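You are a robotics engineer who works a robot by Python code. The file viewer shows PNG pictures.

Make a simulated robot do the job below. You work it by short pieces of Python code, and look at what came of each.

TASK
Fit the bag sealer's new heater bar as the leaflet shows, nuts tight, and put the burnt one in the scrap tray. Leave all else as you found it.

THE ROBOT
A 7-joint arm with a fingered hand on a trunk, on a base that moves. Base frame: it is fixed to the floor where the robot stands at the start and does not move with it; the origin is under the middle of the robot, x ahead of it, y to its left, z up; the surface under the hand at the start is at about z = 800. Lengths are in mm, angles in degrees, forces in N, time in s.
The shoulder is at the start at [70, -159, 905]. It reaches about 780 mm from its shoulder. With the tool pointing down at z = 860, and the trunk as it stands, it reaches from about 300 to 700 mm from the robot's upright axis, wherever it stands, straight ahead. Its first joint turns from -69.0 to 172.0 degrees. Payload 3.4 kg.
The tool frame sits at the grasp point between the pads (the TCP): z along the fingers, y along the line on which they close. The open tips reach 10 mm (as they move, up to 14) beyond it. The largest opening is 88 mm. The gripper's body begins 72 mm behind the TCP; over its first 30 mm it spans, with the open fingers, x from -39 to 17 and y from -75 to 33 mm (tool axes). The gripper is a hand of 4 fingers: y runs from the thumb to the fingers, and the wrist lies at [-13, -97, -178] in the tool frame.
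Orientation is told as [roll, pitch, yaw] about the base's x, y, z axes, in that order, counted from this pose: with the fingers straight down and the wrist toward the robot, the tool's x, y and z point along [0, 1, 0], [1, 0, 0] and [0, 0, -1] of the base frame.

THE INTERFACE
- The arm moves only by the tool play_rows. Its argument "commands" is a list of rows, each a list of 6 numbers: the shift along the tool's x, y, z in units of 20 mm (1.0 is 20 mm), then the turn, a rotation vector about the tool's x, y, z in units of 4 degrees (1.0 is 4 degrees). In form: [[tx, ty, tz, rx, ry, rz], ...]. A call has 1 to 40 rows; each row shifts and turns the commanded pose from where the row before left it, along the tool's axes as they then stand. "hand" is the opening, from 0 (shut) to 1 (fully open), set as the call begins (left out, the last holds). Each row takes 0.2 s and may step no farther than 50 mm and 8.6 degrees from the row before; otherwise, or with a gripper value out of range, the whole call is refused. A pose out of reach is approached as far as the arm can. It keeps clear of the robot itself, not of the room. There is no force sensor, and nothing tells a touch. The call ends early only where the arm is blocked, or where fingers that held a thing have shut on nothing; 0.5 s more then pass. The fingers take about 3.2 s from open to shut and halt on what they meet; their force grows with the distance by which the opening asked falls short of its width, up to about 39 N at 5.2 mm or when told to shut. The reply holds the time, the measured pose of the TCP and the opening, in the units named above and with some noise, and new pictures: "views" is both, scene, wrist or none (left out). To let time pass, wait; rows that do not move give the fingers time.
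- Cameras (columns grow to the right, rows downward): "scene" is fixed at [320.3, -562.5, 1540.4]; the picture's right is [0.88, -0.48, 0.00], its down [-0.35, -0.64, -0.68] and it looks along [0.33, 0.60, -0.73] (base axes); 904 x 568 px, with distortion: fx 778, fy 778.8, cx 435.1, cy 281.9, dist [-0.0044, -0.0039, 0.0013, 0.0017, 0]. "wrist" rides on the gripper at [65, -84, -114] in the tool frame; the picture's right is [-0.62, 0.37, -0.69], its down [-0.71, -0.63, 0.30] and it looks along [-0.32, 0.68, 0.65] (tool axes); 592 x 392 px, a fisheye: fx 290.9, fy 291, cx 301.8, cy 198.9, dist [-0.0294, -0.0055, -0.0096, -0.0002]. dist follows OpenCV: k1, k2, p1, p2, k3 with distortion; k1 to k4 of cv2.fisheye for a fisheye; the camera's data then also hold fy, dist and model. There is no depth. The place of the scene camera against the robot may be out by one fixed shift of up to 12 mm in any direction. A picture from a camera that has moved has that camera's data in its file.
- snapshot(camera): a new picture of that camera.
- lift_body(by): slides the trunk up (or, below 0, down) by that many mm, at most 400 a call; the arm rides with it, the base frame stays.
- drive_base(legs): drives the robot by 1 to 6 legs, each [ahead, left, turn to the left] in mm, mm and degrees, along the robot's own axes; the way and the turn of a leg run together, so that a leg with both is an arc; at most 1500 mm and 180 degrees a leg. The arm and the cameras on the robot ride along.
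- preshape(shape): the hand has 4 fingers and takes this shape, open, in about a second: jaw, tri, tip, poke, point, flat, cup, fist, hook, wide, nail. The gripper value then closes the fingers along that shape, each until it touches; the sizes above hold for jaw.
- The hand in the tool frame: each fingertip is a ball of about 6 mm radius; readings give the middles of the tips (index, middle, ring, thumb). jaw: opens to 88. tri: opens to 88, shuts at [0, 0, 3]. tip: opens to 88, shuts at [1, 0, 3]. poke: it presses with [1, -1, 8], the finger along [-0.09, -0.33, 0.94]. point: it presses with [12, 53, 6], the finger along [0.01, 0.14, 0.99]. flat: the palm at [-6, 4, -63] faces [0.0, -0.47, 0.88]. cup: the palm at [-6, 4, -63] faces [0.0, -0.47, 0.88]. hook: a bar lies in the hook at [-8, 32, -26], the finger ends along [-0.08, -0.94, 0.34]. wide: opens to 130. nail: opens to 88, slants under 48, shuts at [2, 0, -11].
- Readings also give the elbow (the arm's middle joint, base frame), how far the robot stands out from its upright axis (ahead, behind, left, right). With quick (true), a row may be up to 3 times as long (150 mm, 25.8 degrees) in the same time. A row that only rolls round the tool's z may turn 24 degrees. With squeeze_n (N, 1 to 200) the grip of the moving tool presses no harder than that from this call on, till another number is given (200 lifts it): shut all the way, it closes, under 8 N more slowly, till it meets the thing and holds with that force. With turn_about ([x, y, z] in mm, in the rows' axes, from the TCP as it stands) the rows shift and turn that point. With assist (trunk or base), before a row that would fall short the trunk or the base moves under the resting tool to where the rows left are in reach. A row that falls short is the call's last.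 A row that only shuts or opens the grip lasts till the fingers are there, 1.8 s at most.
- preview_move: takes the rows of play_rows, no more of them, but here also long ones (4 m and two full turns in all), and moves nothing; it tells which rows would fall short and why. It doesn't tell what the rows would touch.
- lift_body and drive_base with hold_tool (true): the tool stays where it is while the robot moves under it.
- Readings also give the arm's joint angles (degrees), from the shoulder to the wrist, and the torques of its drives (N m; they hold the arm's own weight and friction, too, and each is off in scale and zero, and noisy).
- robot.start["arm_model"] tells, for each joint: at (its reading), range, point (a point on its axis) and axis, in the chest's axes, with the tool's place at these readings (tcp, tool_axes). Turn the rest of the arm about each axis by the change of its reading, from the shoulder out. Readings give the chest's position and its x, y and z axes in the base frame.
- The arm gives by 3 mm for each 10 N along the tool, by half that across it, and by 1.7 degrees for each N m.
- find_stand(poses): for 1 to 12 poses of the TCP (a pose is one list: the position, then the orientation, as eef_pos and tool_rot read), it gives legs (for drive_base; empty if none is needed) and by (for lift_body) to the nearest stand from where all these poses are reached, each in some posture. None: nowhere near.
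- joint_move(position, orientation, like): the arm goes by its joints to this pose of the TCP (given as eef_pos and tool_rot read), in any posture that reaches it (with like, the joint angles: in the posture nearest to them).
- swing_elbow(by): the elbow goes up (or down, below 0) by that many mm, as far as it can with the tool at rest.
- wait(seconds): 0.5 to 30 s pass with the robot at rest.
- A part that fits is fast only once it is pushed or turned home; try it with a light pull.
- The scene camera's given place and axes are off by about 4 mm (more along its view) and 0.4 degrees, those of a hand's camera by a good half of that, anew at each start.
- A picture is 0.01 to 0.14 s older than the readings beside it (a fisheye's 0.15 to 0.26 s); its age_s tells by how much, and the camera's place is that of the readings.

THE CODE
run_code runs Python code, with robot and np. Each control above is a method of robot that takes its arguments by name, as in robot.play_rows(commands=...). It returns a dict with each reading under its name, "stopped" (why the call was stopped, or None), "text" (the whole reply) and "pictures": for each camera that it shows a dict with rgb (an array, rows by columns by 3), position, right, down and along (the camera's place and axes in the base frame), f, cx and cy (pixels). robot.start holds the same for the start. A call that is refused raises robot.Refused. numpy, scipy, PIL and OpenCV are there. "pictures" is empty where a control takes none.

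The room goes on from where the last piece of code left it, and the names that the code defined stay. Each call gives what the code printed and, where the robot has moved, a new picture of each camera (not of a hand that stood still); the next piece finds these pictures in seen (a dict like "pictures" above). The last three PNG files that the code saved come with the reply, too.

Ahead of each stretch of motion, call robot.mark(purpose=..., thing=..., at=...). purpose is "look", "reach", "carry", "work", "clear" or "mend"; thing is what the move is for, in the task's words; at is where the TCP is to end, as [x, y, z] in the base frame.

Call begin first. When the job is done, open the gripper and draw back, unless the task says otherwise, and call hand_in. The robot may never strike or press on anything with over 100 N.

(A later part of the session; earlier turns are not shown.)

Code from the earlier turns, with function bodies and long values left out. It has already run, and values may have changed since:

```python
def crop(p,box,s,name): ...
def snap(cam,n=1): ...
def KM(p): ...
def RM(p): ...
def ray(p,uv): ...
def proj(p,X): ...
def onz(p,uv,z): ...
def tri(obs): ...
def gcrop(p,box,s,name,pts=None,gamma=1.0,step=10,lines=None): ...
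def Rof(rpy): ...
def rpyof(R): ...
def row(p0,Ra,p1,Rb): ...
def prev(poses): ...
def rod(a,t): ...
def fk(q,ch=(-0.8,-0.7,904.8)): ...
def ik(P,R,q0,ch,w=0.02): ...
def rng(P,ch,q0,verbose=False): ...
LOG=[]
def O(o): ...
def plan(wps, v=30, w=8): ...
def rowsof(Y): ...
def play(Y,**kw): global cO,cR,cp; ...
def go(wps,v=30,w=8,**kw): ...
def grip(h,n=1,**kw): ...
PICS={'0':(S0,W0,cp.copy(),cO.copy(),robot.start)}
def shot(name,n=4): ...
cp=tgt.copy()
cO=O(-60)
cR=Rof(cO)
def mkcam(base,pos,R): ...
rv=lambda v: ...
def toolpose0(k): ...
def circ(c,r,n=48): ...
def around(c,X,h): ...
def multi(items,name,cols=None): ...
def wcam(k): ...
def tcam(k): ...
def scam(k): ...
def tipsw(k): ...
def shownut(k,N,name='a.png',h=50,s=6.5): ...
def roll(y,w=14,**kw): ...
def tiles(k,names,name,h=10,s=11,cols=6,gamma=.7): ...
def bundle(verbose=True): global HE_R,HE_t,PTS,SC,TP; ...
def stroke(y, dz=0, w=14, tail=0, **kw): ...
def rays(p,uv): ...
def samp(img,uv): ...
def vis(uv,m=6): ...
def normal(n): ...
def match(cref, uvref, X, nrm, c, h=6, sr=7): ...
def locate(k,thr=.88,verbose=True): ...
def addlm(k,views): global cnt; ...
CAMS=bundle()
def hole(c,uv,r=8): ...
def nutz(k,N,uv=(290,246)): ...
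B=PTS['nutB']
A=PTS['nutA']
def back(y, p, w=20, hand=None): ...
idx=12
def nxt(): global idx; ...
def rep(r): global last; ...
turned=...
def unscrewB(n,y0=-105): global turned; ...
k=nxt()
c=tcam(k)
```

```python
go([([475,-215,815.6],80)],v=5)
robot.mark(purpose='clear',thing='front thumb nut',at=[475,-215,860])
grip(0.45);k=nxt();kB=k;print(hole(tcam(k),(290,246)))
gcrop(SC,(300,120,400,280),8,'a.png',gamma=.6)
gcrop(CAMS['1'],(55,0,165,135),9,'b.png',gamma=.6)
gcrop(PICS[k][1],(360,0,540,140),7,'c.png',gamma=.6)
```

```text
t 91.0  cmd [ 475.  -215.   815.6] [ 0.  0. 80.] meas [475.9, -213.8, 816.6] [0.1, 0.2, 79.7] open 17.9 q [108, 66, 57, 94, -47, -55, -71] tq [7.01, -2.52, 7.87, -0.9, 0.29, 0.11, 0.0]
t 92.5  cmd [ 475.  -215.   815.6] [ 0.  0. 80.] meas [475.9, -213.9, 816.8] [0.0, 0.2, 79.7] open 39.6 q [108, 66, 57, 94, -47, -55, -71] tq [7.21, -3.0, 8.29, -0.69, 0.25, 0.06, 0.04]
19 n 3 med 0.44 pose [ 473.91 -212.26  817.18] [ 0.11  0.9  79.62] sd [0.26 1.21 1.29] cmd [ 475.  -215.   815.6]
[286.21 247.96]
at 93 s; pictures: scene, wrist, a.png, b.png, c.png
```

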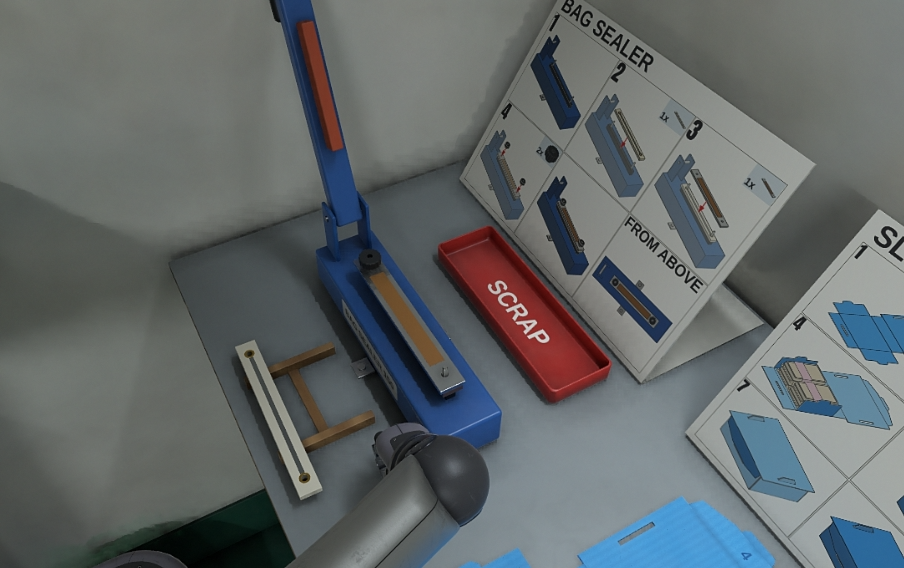

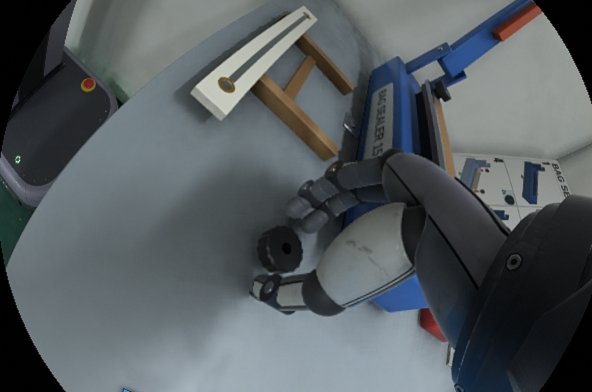

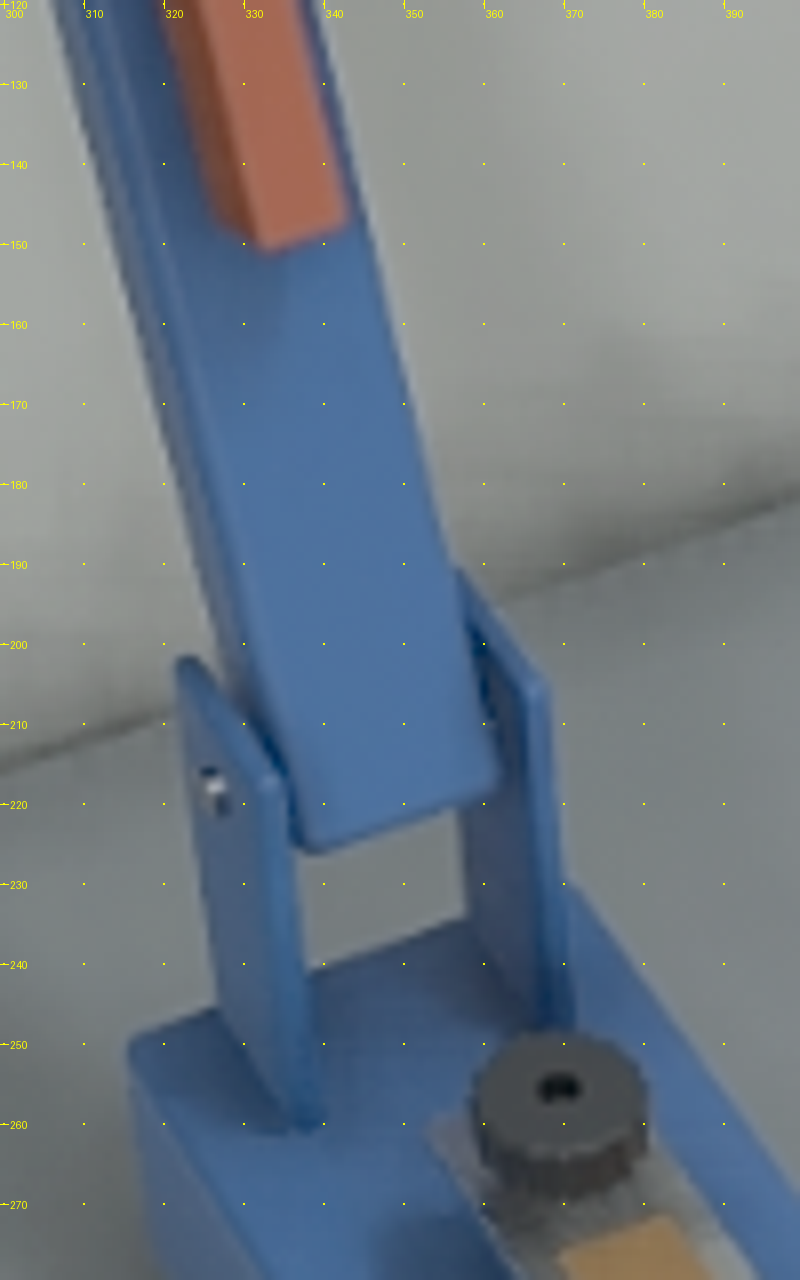

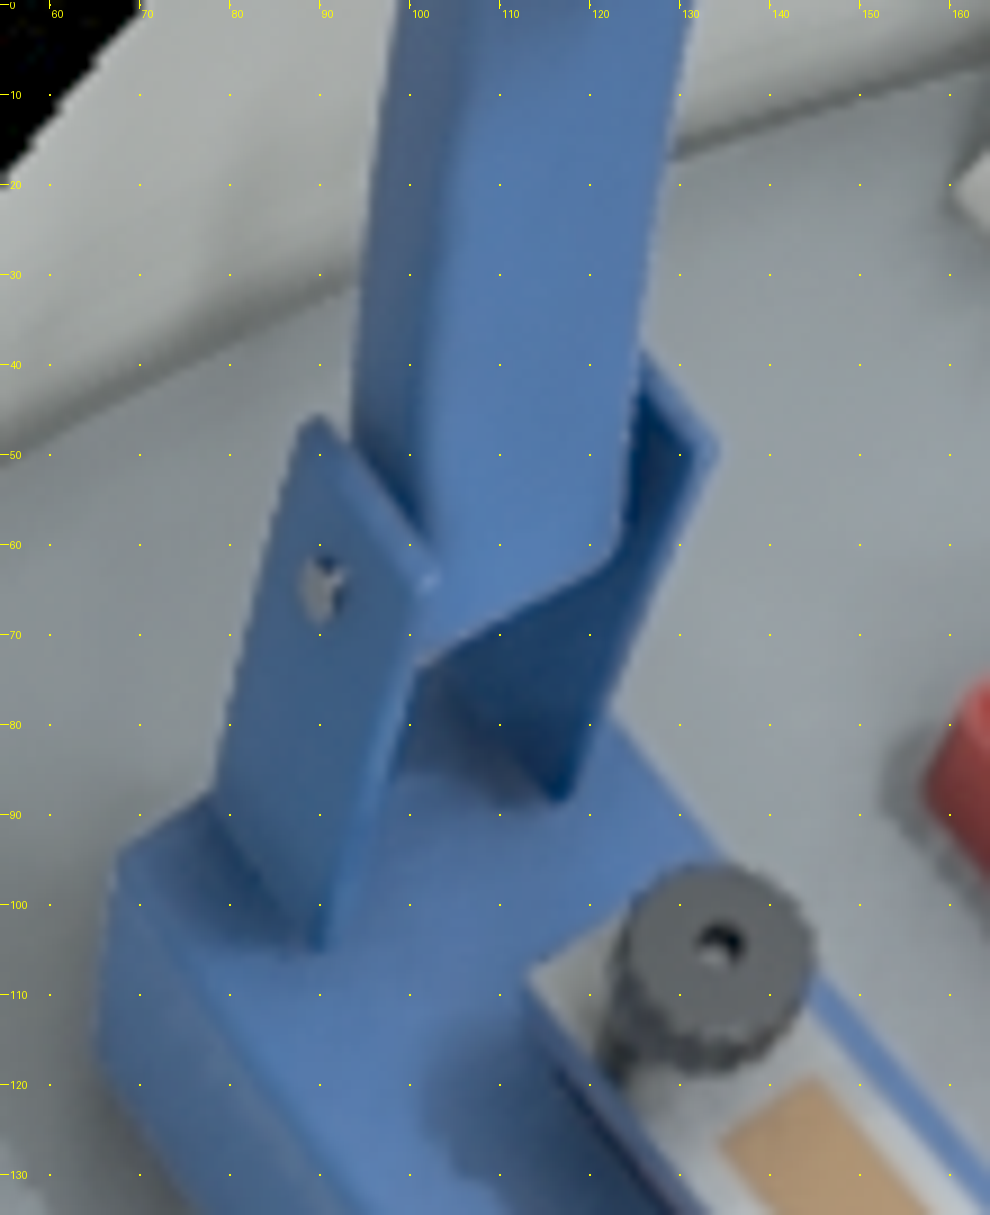

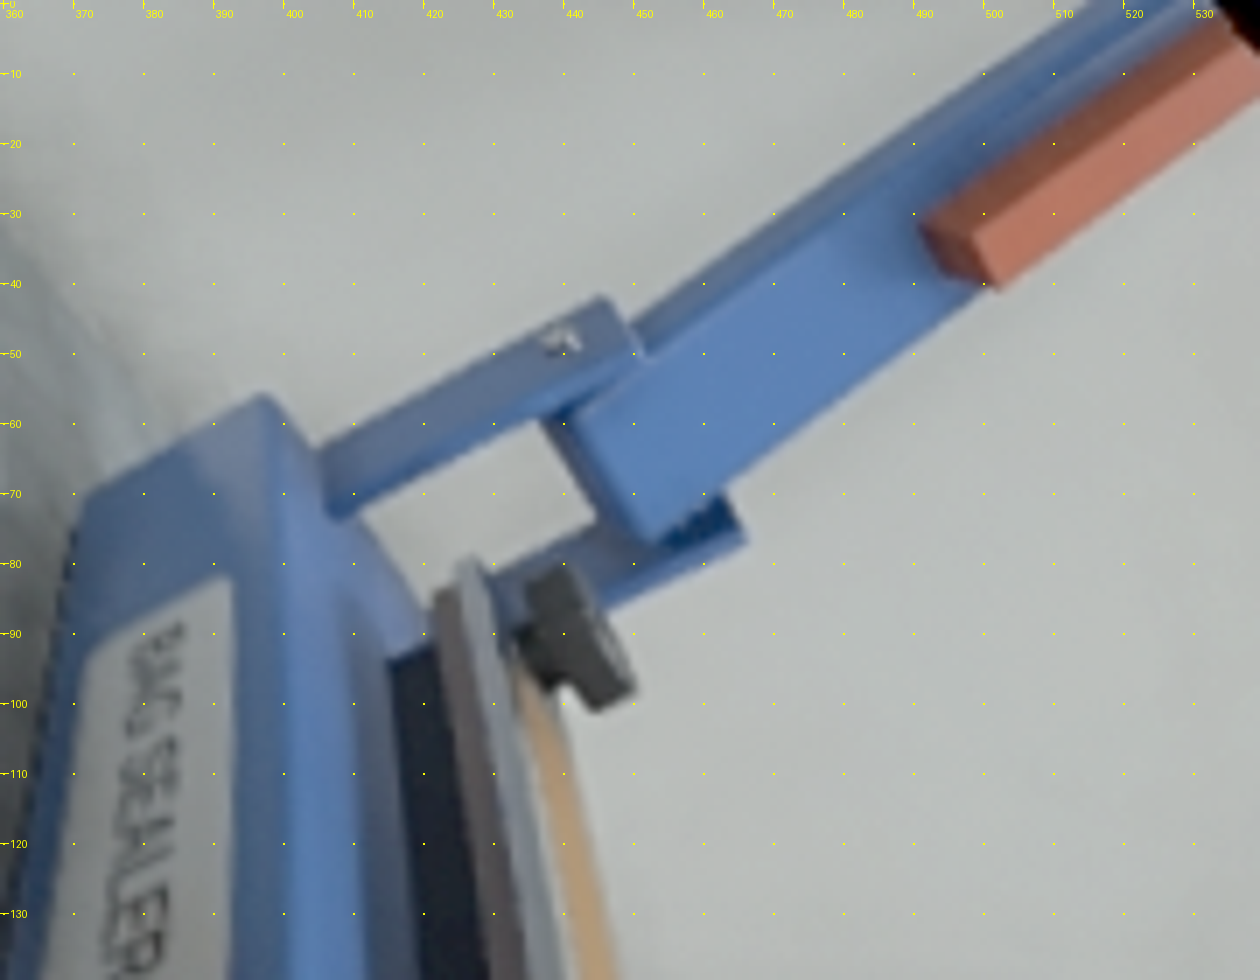

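```python
C1=CAMS['1'];C19=wcam('19')
for n,ob in {'cheekL top':[(SC,(333,217)),(C1,(102,64))],'cheekR top':[(SC,(367,205.5)),(C1,(133.3,49.3))],'cheekL foot':[(SC,(338,260.5)),(C1,(89.8,105))],'lever low L':[(SC,(338,226)),(C1,(101,73.5))],'lever low R':[(SC,(361.5,218)),(C1,(123,61))],
 'pad L':[(SC,(332.3,151)),(C19,(498.3,32.5))],'pad R':[(SC,(343.3,147.5)),(C19,(502.5,41))]}.items(): print(n,*tri(ob))
# scene camera in tool frame for views with the fingers open 39
def scam_tool(k):
    p,R=TP[k];return mkcam(scam(k),R.T@(SC['position']-p),R.T@RM(SC))
its=[]
for k in ['3','8','1','5']:
    c=scam_tool(k);its.append((c,around(c,[0,10,-30],55),6,dict(gamma=.6,lines=[proj(c,circ([0,0,z],40)) for z in (-15,-35)])))
multi(its,'a.png',2)
c=tcam('3');gcrop(c,(230,120,430,330),6,'b.png',gamma=.6,lines=[proj(c,circ([0,0,z],40)) for z in (-15,-35)])
```

```text
cheekL top [541.8  79.2 925. ] [0.0, 0.0]
cheekR top [585.6  79.2 924.3] [0.1, 0.1]
cheekL foot [541.4  80.  851.9] [0.4, 0.4]
lever low L [546.7  80.6 906.5] [0.8, 0.8]
lever low R [578.   80.7 906.9] [0.2, 0.2]
pad L [ 556.5  100.4 1001. ] [1.1, 1.1]
pad R [ 570.1  100.5 1001. ] [0.9, 0.9]
at 93 s; pictures: a.png, b.png
```

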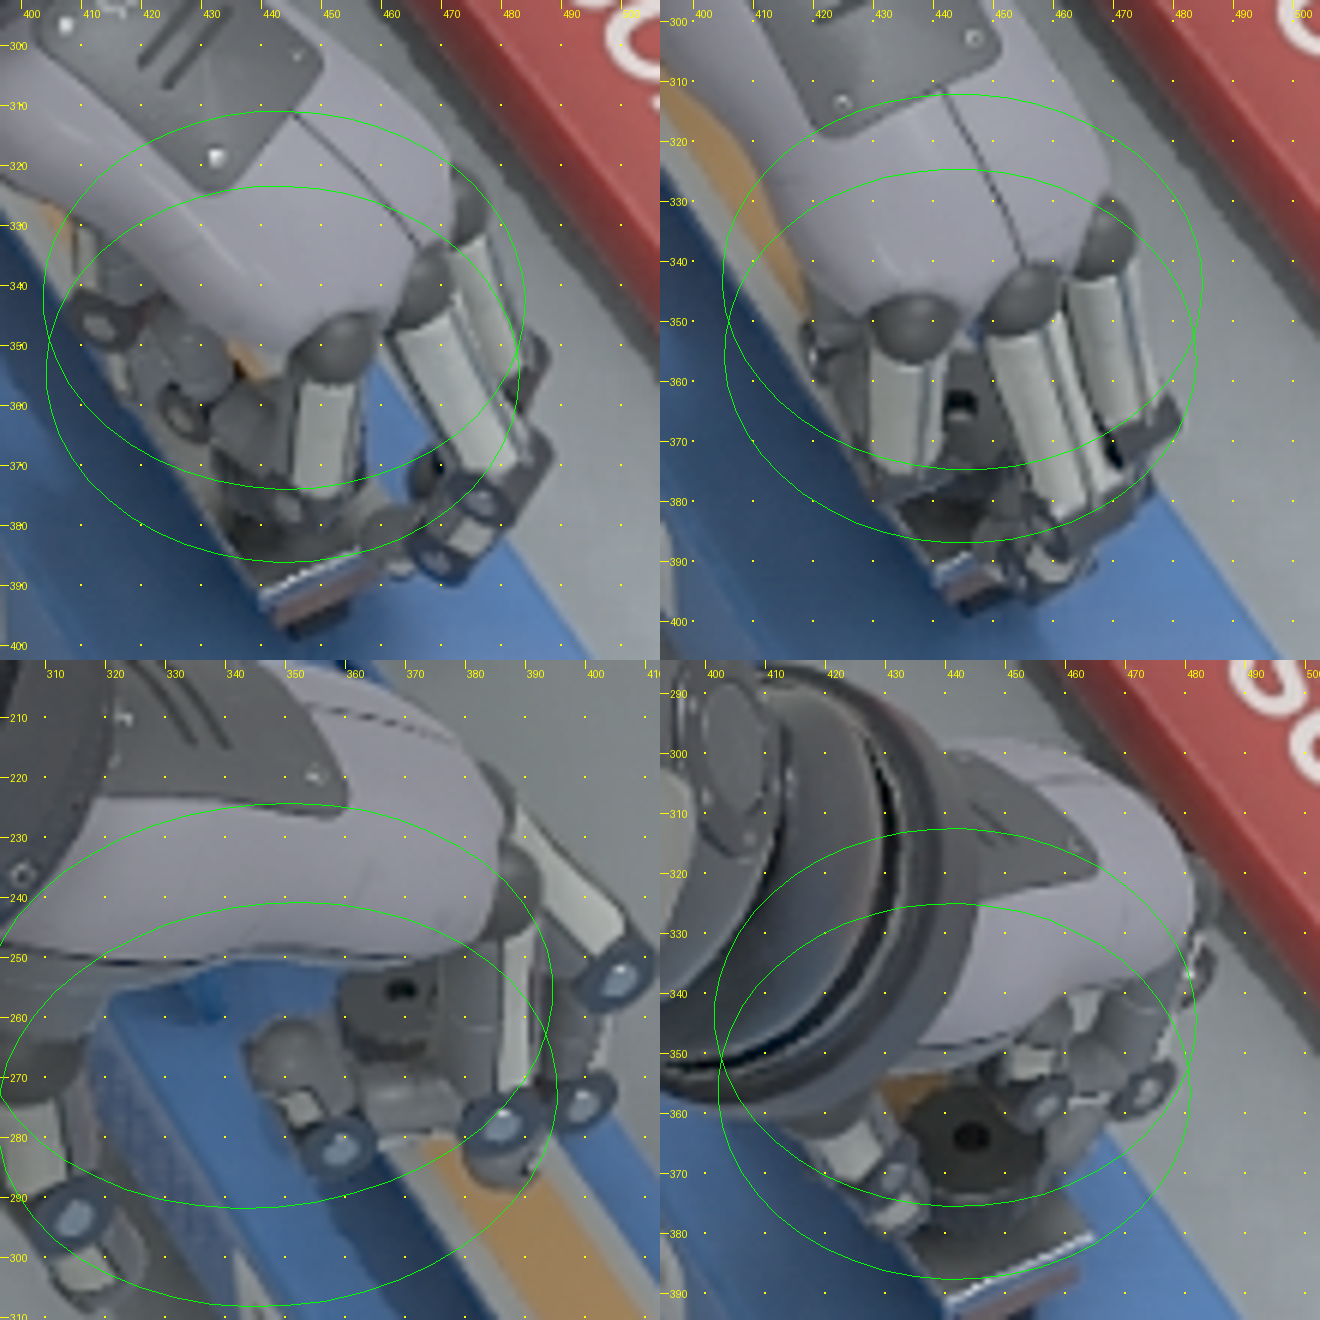

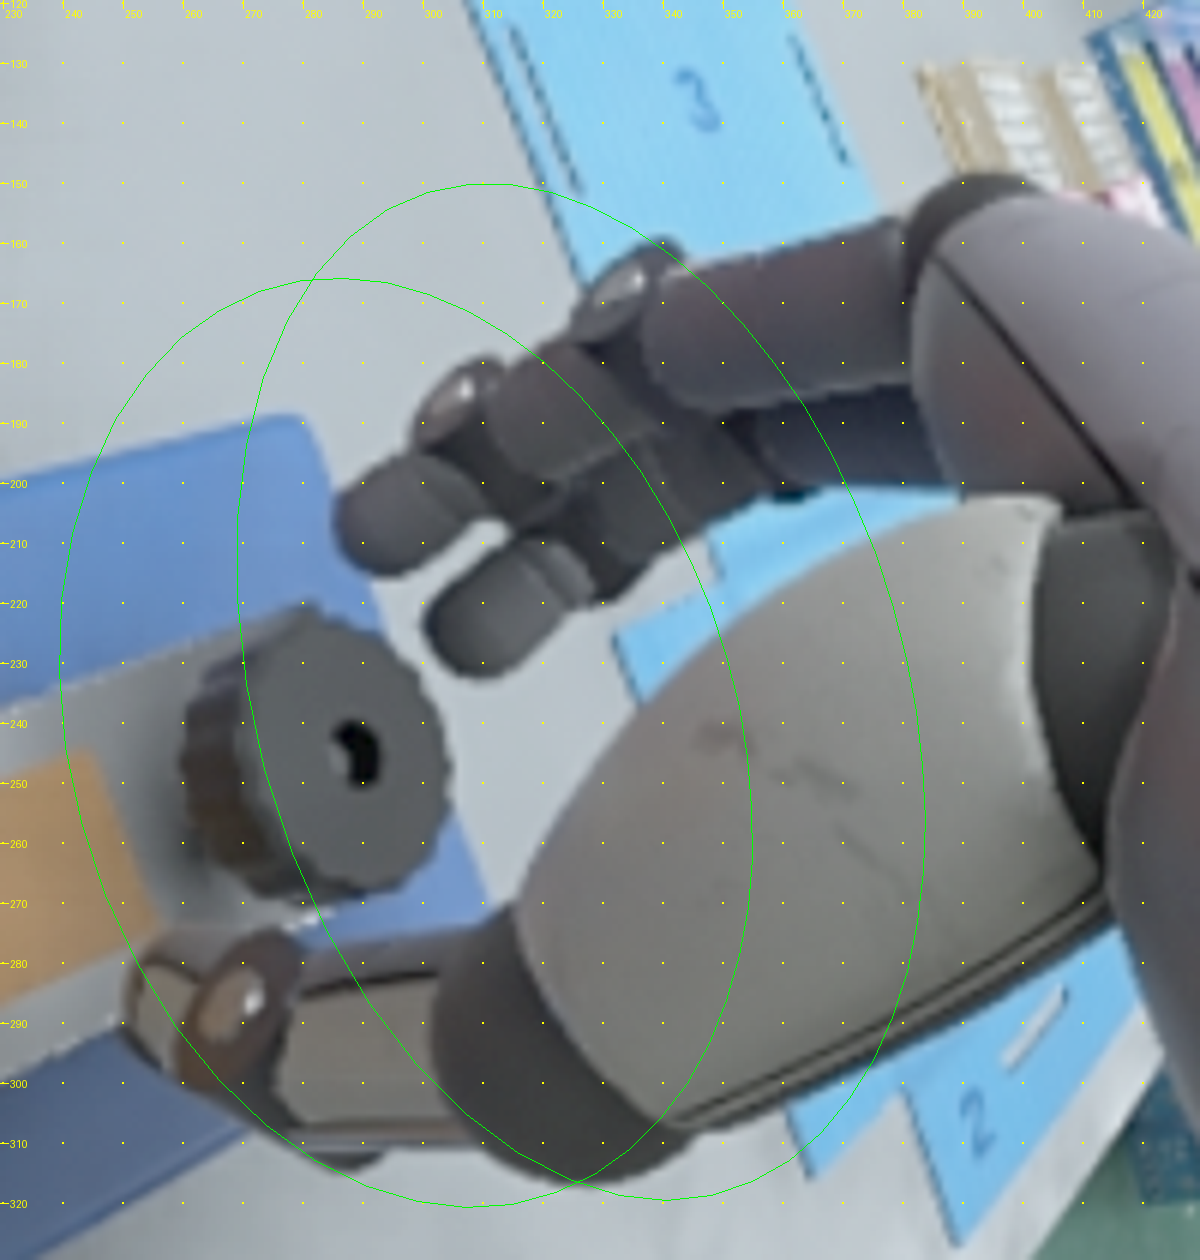

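```python
def onx(c,uv,x):
    o,d=ray(c,uv);return o+d*(x-o[0])/d[0]
c3,c1,c8,c5=[scam_tool(k) for k in ['3','1','8','5']];c2=scam_tool('2')
print('mid PIP',tri([(c3,(476,375.7)),(c1,(404.2,253.2))]),'DIP',tri([(c3,(471,385.6)),(c1,(398,273.5))]))
for x in (-15,-18,-21): print(x,onx(c3,(476,375.7),x),onx(c1,(404.2,253.2),x),onx(c3,(471,385.6),x),onx(c1,(398,273.5),x), onx(c1,(410,252),x))
for x in (14,17,20): print('index',x,onx(tcam('3'),(333,168.5),x),onx(tcam('3'),(305,187),x))
for x in (-33,-37): print('ring',x,onx(c1,(384.5,277.5),x),onx(c5,(474,357),x))
its=[]
for k in ['2','1']:
    c=scam_tool(k);its.append((c,around(c,[0,25,-30],45),7,dict(gamma=.6)))
multi(its,'a.png',2)
P=[563,29.4,896]
print(prev([([475,-215,930],80),([563,0,940],-10)]+[(P,y) for y in range(-10,141,10)])['text'])
```

```text
mid PIP (array([-16.1,  46.1, -30.6]), [0.8, 0.8]) DIP (array([-13.9,  40.3,  -7. ]), [0.5, 0.5])
-15 [-15.    45.45 -27.65] [-15.    46.1  -30.53] [-15.    40.75  -7.82] [-15.    39.49  -8.88] [-15.    51.64 -29.37]
-18 [-18.    46.91 -32.18] [-18.    44.65 -33.82] [-18.    42.25 -12.5 ] [-18.    38.09 -12.32] [-18.    50.15 -32.67]
-21 [-21.    48.37 -36.72] [-21.    43.21 -37.11] [-21.    43.74 -17.18] [-21.    36.69 -15.76] [-21.    48.66 -35.97]
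index 14 [ 14.    37.04 -28.09] [14.   30.27 -9.89]
index 17 [ 17.    29.57 -33.26] [ 17.    23.21 -16.15]
index 20 [ 20.    22.1  -38.42] [ 20.    16.14 -22.41]
ring -33 [-33.    18.65 -30.91] [-33.    12.72 -32.53]
ring -37 [-37.    16.91 -35.49] [-37.     8.3  -40.21]
would fall short: row 18 (row 18: the arm is stretched; short by 2.0 mm and 10.0 degrees; no clear posture reaches the last pose from here; it does with the base 100.0 mm ahead and 0.0 to the left; it does with the tool turned by [23.0, -19.0, 0.0] degrees about the base axes; with assist the robot looks for a place from which the rows are in reach)
fingertips at the last pose, as now bent (base frame): [[539.0, 41.0, 893.0], [548.0, 52.0, 893.0], [581.0, 42.0, 943.0], [584.0, 12.0, 893.0]]
at 93 s; pictures: scene, wrist, a.png
```

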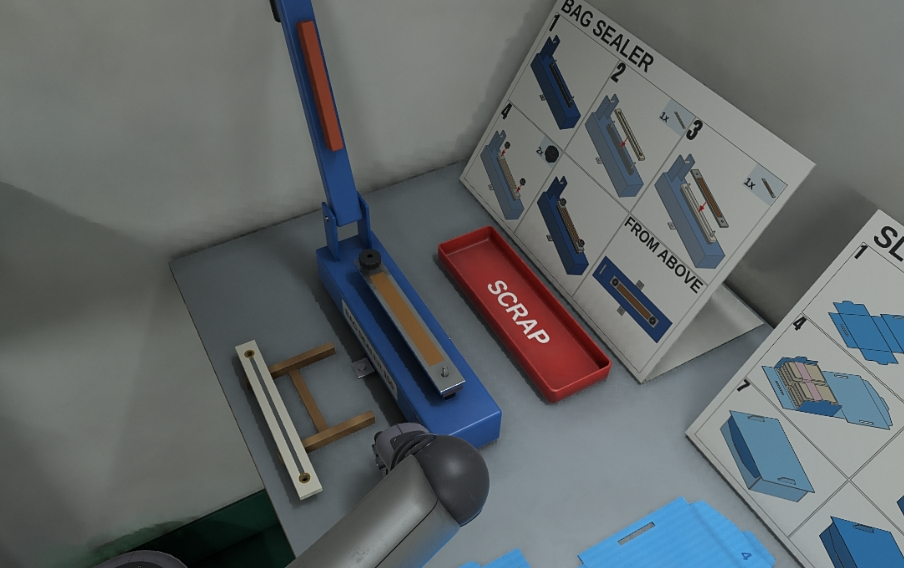

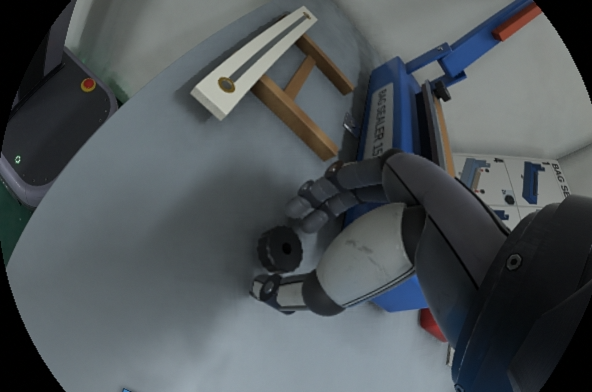

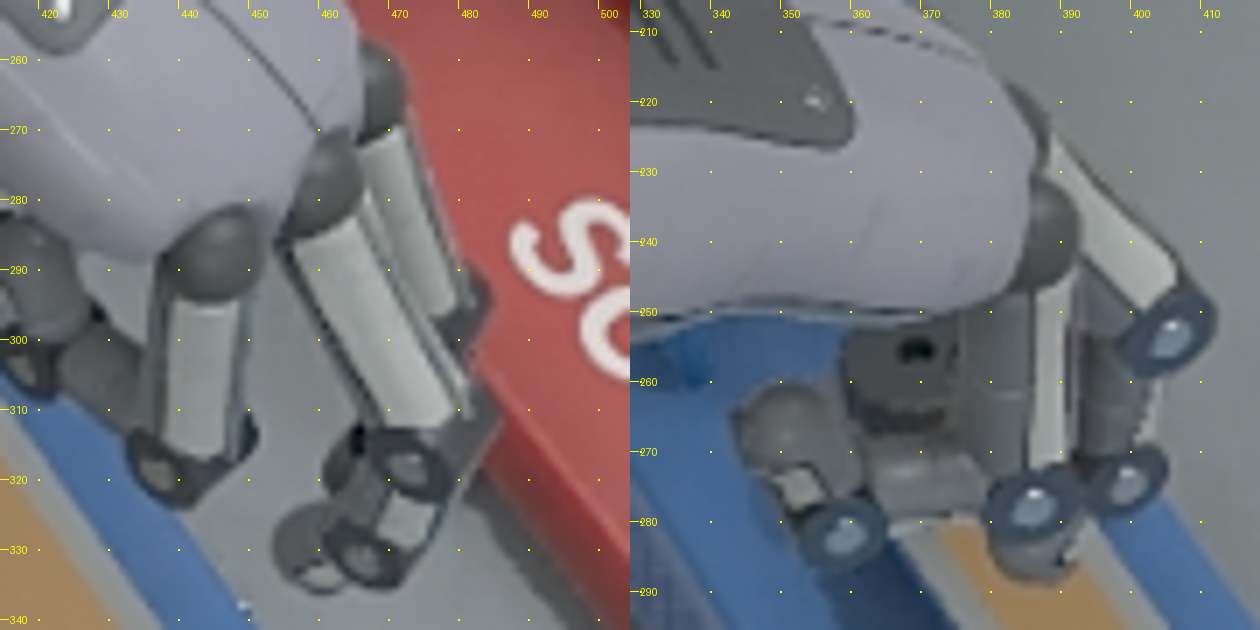

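```python
def segd(p,a,b):
    t=np.clip((p-a)@(b-a)/((b-a)@(b-a)),0,1);return np.linalg.norm(p-a-t*(b-a))
r=PICS['15'][4];p,R,pts=fk(np.array(r['joint angles']),np.array([0,0,1055]));print('cam-forearm so far',segd(p+R@HE_t,pts[4],pts[5]))
for dx,dz in ((55,200),(55,250),(55,290)):
    ch=np.array([dx,0,904.8+dz]);print(dx,dz)
    for P,ys in (([563,29.4,896],range(-10,201,10)),([563,-150,896],range(-100,201,10))):
        q=np.array([115,30,55,95,-100,-55,80.])
        for y in ys:
            q,e=ik(np.array(P),Rof([0,0,y]),q,ch);p,R,pts=fk(q,ch)
            if y in (-100,-10,20,40,60,130,160,180,200):print('  ',P[1],y,q.round(),round(e,1),'elbow',pts[3].round(),'cam',segd(p+R@HE_t,pts[4],pts[5]).round())
    for P in ([397,-68,818],[397,-68,900],[470,-60,818],[718,-60,812]):
        q,e=ik(np.array(P),Rof([0,0,0]),np.array([115,40,55,110,-110,-55,80.]),ch);print('  ',P,q.round(),round(e,1))
```

```text
cam-forearm so far 75.0553994519017
55 200
   29.4 -10 [ 115.   16.   57.  105. -112.  -65.  106.] 0.0 elbow [ 380. -213. 1208.] cam 100.0
   29.4 20 [ 116.   25.   54.  108. -115.  -45.   78.] 0.0 elbow [ 369. -254. 1207.] cam 100.0
   29.4 40 [ 115.   29.   54.  106. -102.  -32.   47.] 0.0 elbow [ 364. -272. 1200.] cam 100.0
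   29.4 60 [106.  33.  64.  99. -80. -34.   2.] 0.0 elbow [ 366. -291. 1163.] cam 100.0
   29.4 130 [ 89.  17.  85.  59. -51. -85. -91.] 0.0 elbow [ 401. -212. 1097.] cam 72.0
   29.4 160 [  89.    2.   84.   38.  -55. -106. -121.] 0.0 elbow [ 405. -139. 1096.] cam 78.0
   29.4 180 [  90.  -10.   71.   22.  -52. -115. -146.] 0.1 elbow [ 396.  -84. 1098.] cam 92.0
   29.4 200 [  96.  -20.   25.   18.  -18. -115. -172.] 1.1 elbow [ 384.  -51. 1106.] cam 100.0
   -150 -100 [117.  18.  43.  86. -75. -91. 153.] 0.0 elbow [ 376. -227. 1212.] cam 100.0
   -150 -10 [ 132.   41.   32.  118. -118.  -48.   96.] 0.0 elbow [ 305. -329. 1237.] cam 100.0
   -150 20 [ 137.   44.   24.  115. -107.  -24.   56.] 0.0 elbow [ 286. -345. 1240.] cam 100.0
   -150 40 [128.  54.  37. 109. -77. -27.   2.] 0.0 elbow [ 278. -376. 1195.] cam 100.0
   -150 60 [115.  58.  52. 100. -57. -39. -37.] 0.0 elbow [ 284. -383. 1161.] cam 100.0
   -150 130 [  99.   37.   67.   64.  -41.  -89. -110.] 0.0 elbow [ 362. -308. 1130.] cam 80.0
   -150 160 [  97.   27.   67.   54.  -47. -105. -135.] 0.0 elbow [ 385. -263. 1127.] cam 89.0
   -150 180 [  98.   23.   65.   53.  -54. -110. -152.] 0.0 elbow [ 392. -243. 1129.] cam 96.0
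   -150 200 [  99.   21.   64.   58.  -62. -112. -167.] 0.0 elbow [ 394. -234. 1136.] cam 100.0
   [397, -68, 818] [ 105.   40.   46.  144. -147.  -76.  118.] 8.7
   [397, -68, 900] [ 132.   36.   46.  144. -116.  -64.  111.] 26.4
   [470, -60, 818] [ 103.   42.   52.  132. -143.  -68.  108.] 0.0
   [718, -60, 812] [  94.   18.   57.   63. -107.  -40.   63.] 0.0
55 250
   29.4 -10 [ 108.   15.   55.  103. -119.  -64.  111.] 0.0 elbow [ 392. -207. 1226.] cam 100.0
   29.4 20 [ 111.   22.   51.  107. -124.  -42.   86.] 0.0 elbow [ 381. -243. 1233.] cam 100.0
   29.4 40 [ 114.   23.   45.  104. -114.  -23.   60.] 0.0 elbow [ 375. -247. 1246.] cam 100.0
   29.4 60 [105.  30.  56.  97. -81. -25.   3.] 0.0 elbow [ 375. -276. 1205.] cam 100.0
   29.4 130 [ 85.  15.  82.  57. -51. -81. -95.] 0.0 elbow [ 400. -205. 1126.] cam 78.0
   29.4 160 [  84.   -1.   80.   33.  -55. -102. -126.] 0.0 elbow [ 402. -127. 1123.] cam 84.0
   29.4 180 [  83.  -15.   75.   12.  -61. -113. -152.] 1.7 elbow [ 386.  -61. 1116.] cam 95.0
   29.4 200 [  85.  -19.   59.   12.  -56. -115. -170.] 3.6 elbow [ 379.  -46. 1117.] cam 100.0
   -150 -100 [111.  17.  43.  84. -79. -88. 155.] 0.0 elbow [ 387. -223. 1231.] cam 100.0
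   -150 -10 [ 126.   36.   28.  116. -128.  -44.  107.] 0.0 elbow [ 328. -312. 1273.] cam 100.0
   -150 20 [ 131.   36.   18.  113. -134.  -16.   86.] 0.0 elbow [ 316. -317. 1288.] cam 100.0
   -150 40 [ 132.   30.   10.  107. -140.    6.   79.] 0.0 elbow [ 323. -296. 1299.] cam 100.0
   -150 60 [ 130.   27.    8.   98. -149.   25.   74.] 0.0 elbow [ 335. -284. 1293.] cam 100.0
   -150 130 [ 113.   11.    5.   62. -164.   79.   37.] 0.0 elbow [ 390. -208. 1235.] cam 100.0
   -150 160 [ 108.   -1.   -5.   51. -164.   92.   13.] 0.0 elbow [ 400. -156. 1212.] cam 100.0
   -150 180 [ 106.   -9.  -14.   50. -164.   95.   -5.] 0.0 elbow [ 398. -120. 1206.] cam 100.0
   -150 200 [ 107.  -18.  -23.   55. -164.   91.  -24.] 0.0 elbow [ 390.  -82. 1209.] cam 100.0
   [397, -68, 818] [  91.   43.   47.  140. -161.  -78.  118.] 0.0
   [397, -68, 900] [ 117.   37.   45.  144. -134.  -70.  118.] 18.9
   [470, -60, 818] [  94.   40.   51.  127. -152.  -67.  111.] 0.0
   [718, -60, 812] [  88.   15.   55.   57. -110.  -35.   65.] 0.0
55 290
   29.4 -10 [ 102.   13.   54.  101. -125.  -64.  113.] 0.0 elbow [ 399. -201. 1237.] cam 100.0
   29.4 20 [ 106.   20.   48.  104. -132.  -41.   91.] 0.0 elbow [ 390. -234. 1250.] cam 100.0
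   29.4 40 [ 111.   19.   40.  101. -126.  -20.   73.] 0.0 elbow [ 386. -230. 1271.] cam 100.0
   29.4 60 [ 118.    7.   24.   95. -128.    8.   71.] 0.0 elbow [ 384. -181. 1302.] cam 100.0
   29.4 130 [ 103.   -7.   15.   52. -160.   71.   52.] 0.0 elbow [ 400. -117. 1231.] cam 98.0
   29.4 160 [  89.  -16.    5.   23. -164.   97.   35.] 0.0 elbow [ 392.  -78. 1163.] cam 97.0
   29.4 180 [  84.  -21.   -6.   11. -164.  106.   20.] 6.2 elbow [ 382.  -62. 1137.] cam 99.0
   29.4 200 [  78.  -23.  -17.    2. -164.  112.    3.] 10.4 elbow [ 375.  -57. 1116.] cam 100.0
   -150 -100 [105.  16.  43.  81. -82. -85. 157.] 0.0 elbow [ 395. -219. 1244.] cam 100.0
   -150 -10 [ 120.   33.   26.  113. -136.  -42.  116.] 0.0 elbow [ 347. -299. 1295.] cam 100.0
   -150 20 [ 123.   36.   19.  110. -149.  -17.   99.] 0.0 elbow [ 333. -315. 1300.] cam 100.0
   -150 40 [ 123.   36.   17.  104. -157.    1.   91.] 0.0 elbow [ 334. -315. 1300.] cam 100.0
   -150 60 [ 121.   34.   17.   96. -164.   20.   82.] 0.0 elbow [ 341. -309. 1292.] cam 100.0
   -150 130 [ 106.   11.    6.   58. -164.   77.   36.] 0.0 elbow [ 397. -208. 1246.] cam 100.0
   -150 160 [ 101.   -1.   -5.   47. -164.   90.   13.] 0.0 elbow [ 405. -157. 1221.] cam 100.0
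   -150 180 [ 100.   -9.  -14.   46. -164.   93.   -4.] 0.0 elbow [ 403. -124. 1215.] cam 100.0
   -150 200 [ 101.  -17.  -23.   51. -164.   89.  -22.] 0.0 elbow [ 396.  -88. 1220.] cam 100.0
   [397, -68, 818] [  96.   29.   34.  134. -164.  -73.  134.] 0.1
   [397, -68, 900] [ 102.   42.   47.  144. -150.  -77.  118.] 5.5
   [470, -60, 818] [  87.   38.   50.  121. -158.  -66.  113.] 0.0
   [718, -60, 812] [  82.   12.   55.   49. -110.  -32.   64.] 0.0
at 93 s; pictures: none, as the robot has not moved
```

```python
robot.mark(purpose='reach',thing='rear thumb nut',at=[563,29.4,896])
go([([475,-215,860],80),([500,-150,935],50),([555,10,945],-15),([562.8,29.4,925],-20),([562.8,29.4,895.6],-20)],v=30)
k=nxt();nutz(k,A);shownut(k,A)
```

```text
t 96.4  cmd [562.8  29.4 895.6] [  0.   0. -20.] meas [563.9, 29.5, 895.4] [0.0, 0.3, -20.2] open 40.3 q [126, 4, 47, 88, -89, -59, 100] tq [8.94, 1.83, 4.81, -2.89, -0.34, -0.01, 0.09]
20 n 25 med 0.09 pose [563.41  31.26 896.4 ] [ -0.21   0.11 -20.36] sd [0.37 0.53 0.8 ] cmd [562.8  29.4 895.6]
20 uv [288.59 248.94] nut [562.85  29.35 895.11] in tool [-1.99  0.15  1.3 ]
at 96 s; pictures: scene, wrist, a.png
```

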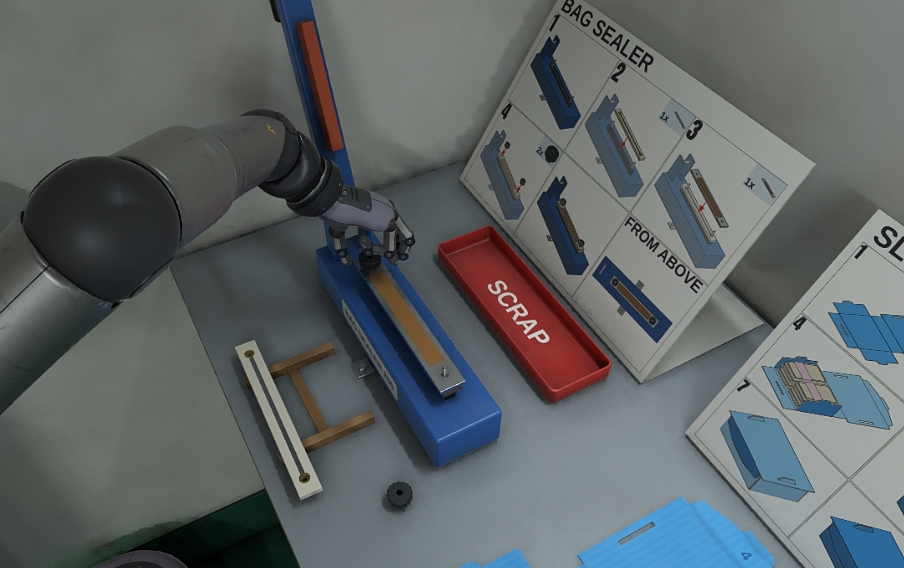

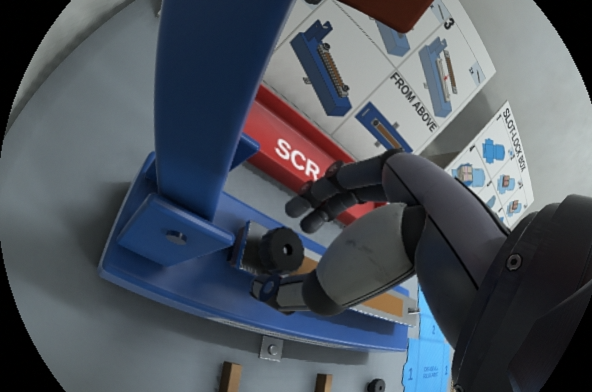

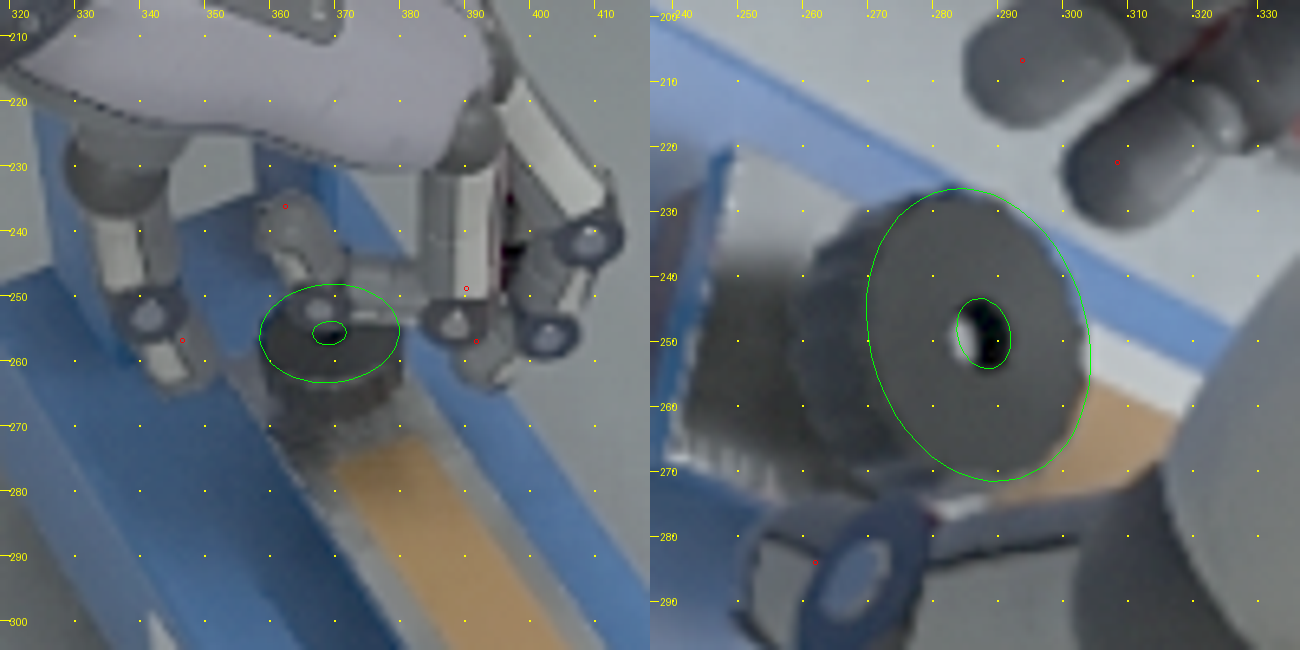

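```python
robot.mark(purpose='work',thing='rear thumb nut',at=[562.8,28.8,895.6])
play(np.array([np.r_[562.7,28.8,895.6,0,0,-20]]*2),hand=0,squeeze_n=22)
roll(65,w=11);k=nxt();nutz(k,A)
multi([(scam(k),(320,180,420,280),6.5,dict(gamma=.6)),(wcam(k),(250,110,420,280),4,dict(gamma=.6))],'a.png')
```

```text
t 98.8  cmd [562.7  28.8 895.6] [  0.   0. -20.] meas [563.0, 30.7, 895.9] [0.0, 0.3, -20.1] open 16.7 q [126, 4, 47, 89, -89, -59, 100] tq [10.31, 3.64, 3.72, -3.26, -0.6, -0.29, 0.09]
t 101.1  cmd [562.7  28.8 895.6] [ 0.  0. 65.] meas [563.6, 28.8, 895.2] [0.1, -0.2, 64.6] open 16.1 q [105, 28, 71, 81, -62, -46, -22] tq [10.06, 0.76, 8.36, -2.12, -0.06, 0.1, -0.05]
21 n 16 med 0.13 pose [561.93  27.77 894.73] [ 0.32 -0.18 63.8 ] sd [0.22 0.32 0.26] cmd [562.7  28.8 895.6]
21 uv [290.77 244.04] nut [563.11  29.19 895.72] in tool [-0.43  1.8  -0.99]
at 101 s; pictures: scene, wrist, a.png
```

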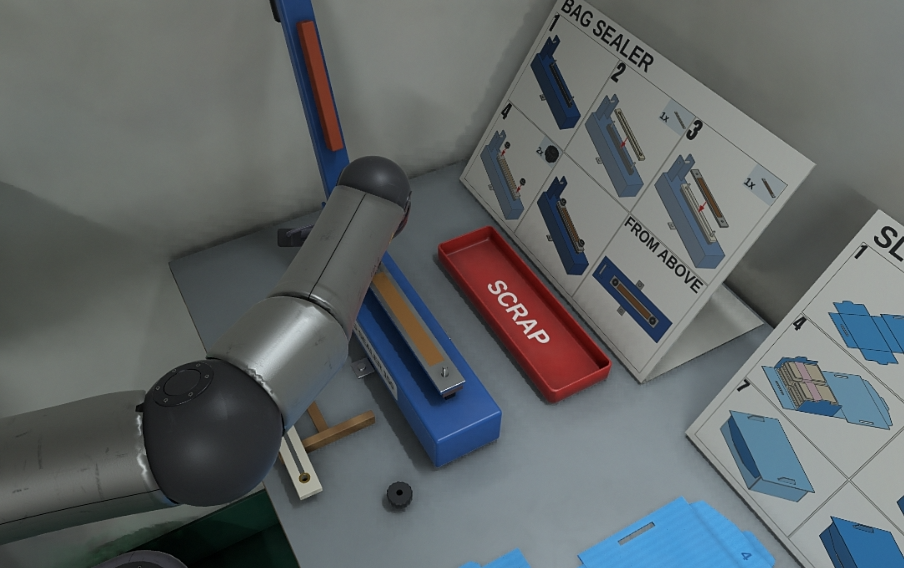

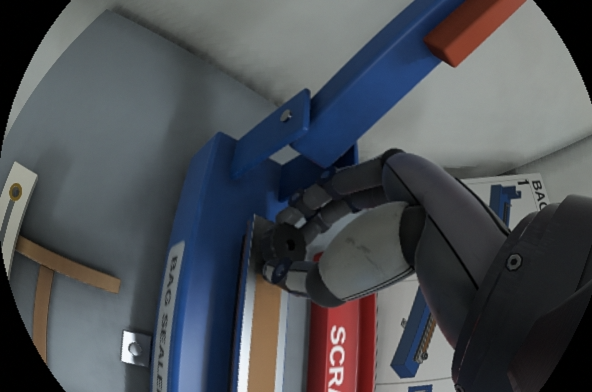

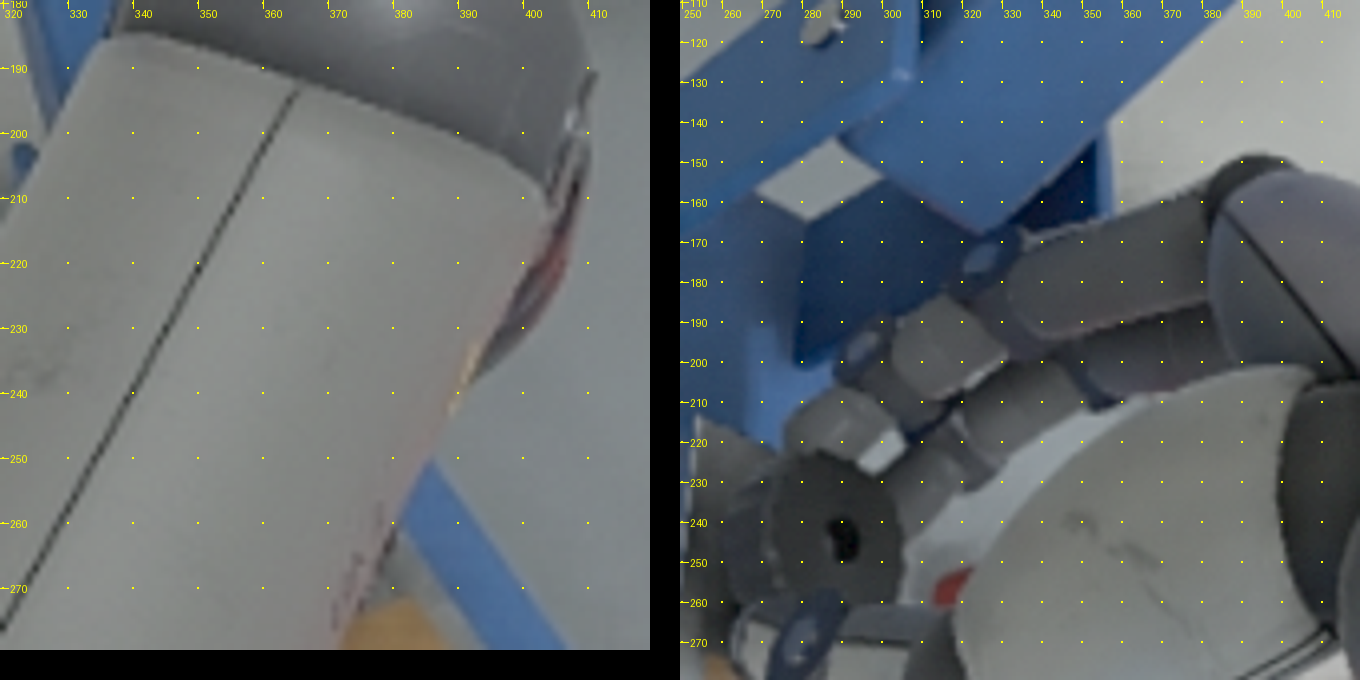

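```python
roll(125,w=11);turnedA=145;k=nxt();nutz(k,A);k1=k
def backA(y,p,sh=4.0):
    p0=cp.copy();p=np.array(p,float);y0=cO[2];s=np.array([0.5,-sh,0])
    Y=[np.r_[p0+s*f,0,0,y0] for f in (.12,.35,.65,1)]
    ym=y+20;n=int(np.ceil((y0-9-ym)/18))
    Y+=[np.r_[p0+s,0,0,a] for a in np.linspace(y0-9,ym,n+1)]
    Y+=[np.r_[p0+s+(p-p0-s)*f,0,0,a] for f,a in ((.4,ym-8.4),(.8,ym-16),(1,y))]
    return play(np.array(Y),hand=0.45)
backA(-20,[562.7,28.8,896.2]);k=nxt();nutz(k,A)
multi([(wcam(k1),(250,110,420,280),4,dict(gamma=.6)),(scam(k),(320,180,420,280),6.5,dict(gamma=.6))],'a.png')
```

```text
t 102.9  cmd [562.7  28.8 895.6] [  0.   0. 125.] meas [563.7, 29.2, 896.0] [-0.1, -0.2, 124.9] open 16.9 q [94, 2, 83, 28, -45, -96, -98] tq [11.66, 0.44, 3.39, -1.12, 0.08, -0.56, 0.04]
22 n 8 med 0.32 pose [562.97  28.05 894.73] [ -0.3   -0.05 124.44] sd [0.38 0.48 0.47] cmd [562.7  28.8 895.6]
22 uv [289.88 244.76] nut [562.53  29.44 895.24] in tool [-0.43  1.39 -0.51]
t 107.2  cmd [562.7  28.8 896.2] [  0.   0. -20.] meas [563.1, 27.9, 897.1] [0.0, -0.1, -19.9] open 39.7 q [127, 4, 46, 89, -88, -58, 100] tq [9.01, 1.6, 5.2, -3.17, -0.24, -0.16, 0.09]
23 n 27 med 0.09 pose [562.78  29.29 896.51] [ -0.1    0.1  -18.69] sd [0.35 0.51 0.79] cmd [562.7  28.8 896.2]
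23 uv [286.02 246.19] nut [563.03  29.46 895.24] in tool [0.24 0.19 1.27]
at 107 s; pictures: scene, wrist, a.png
```

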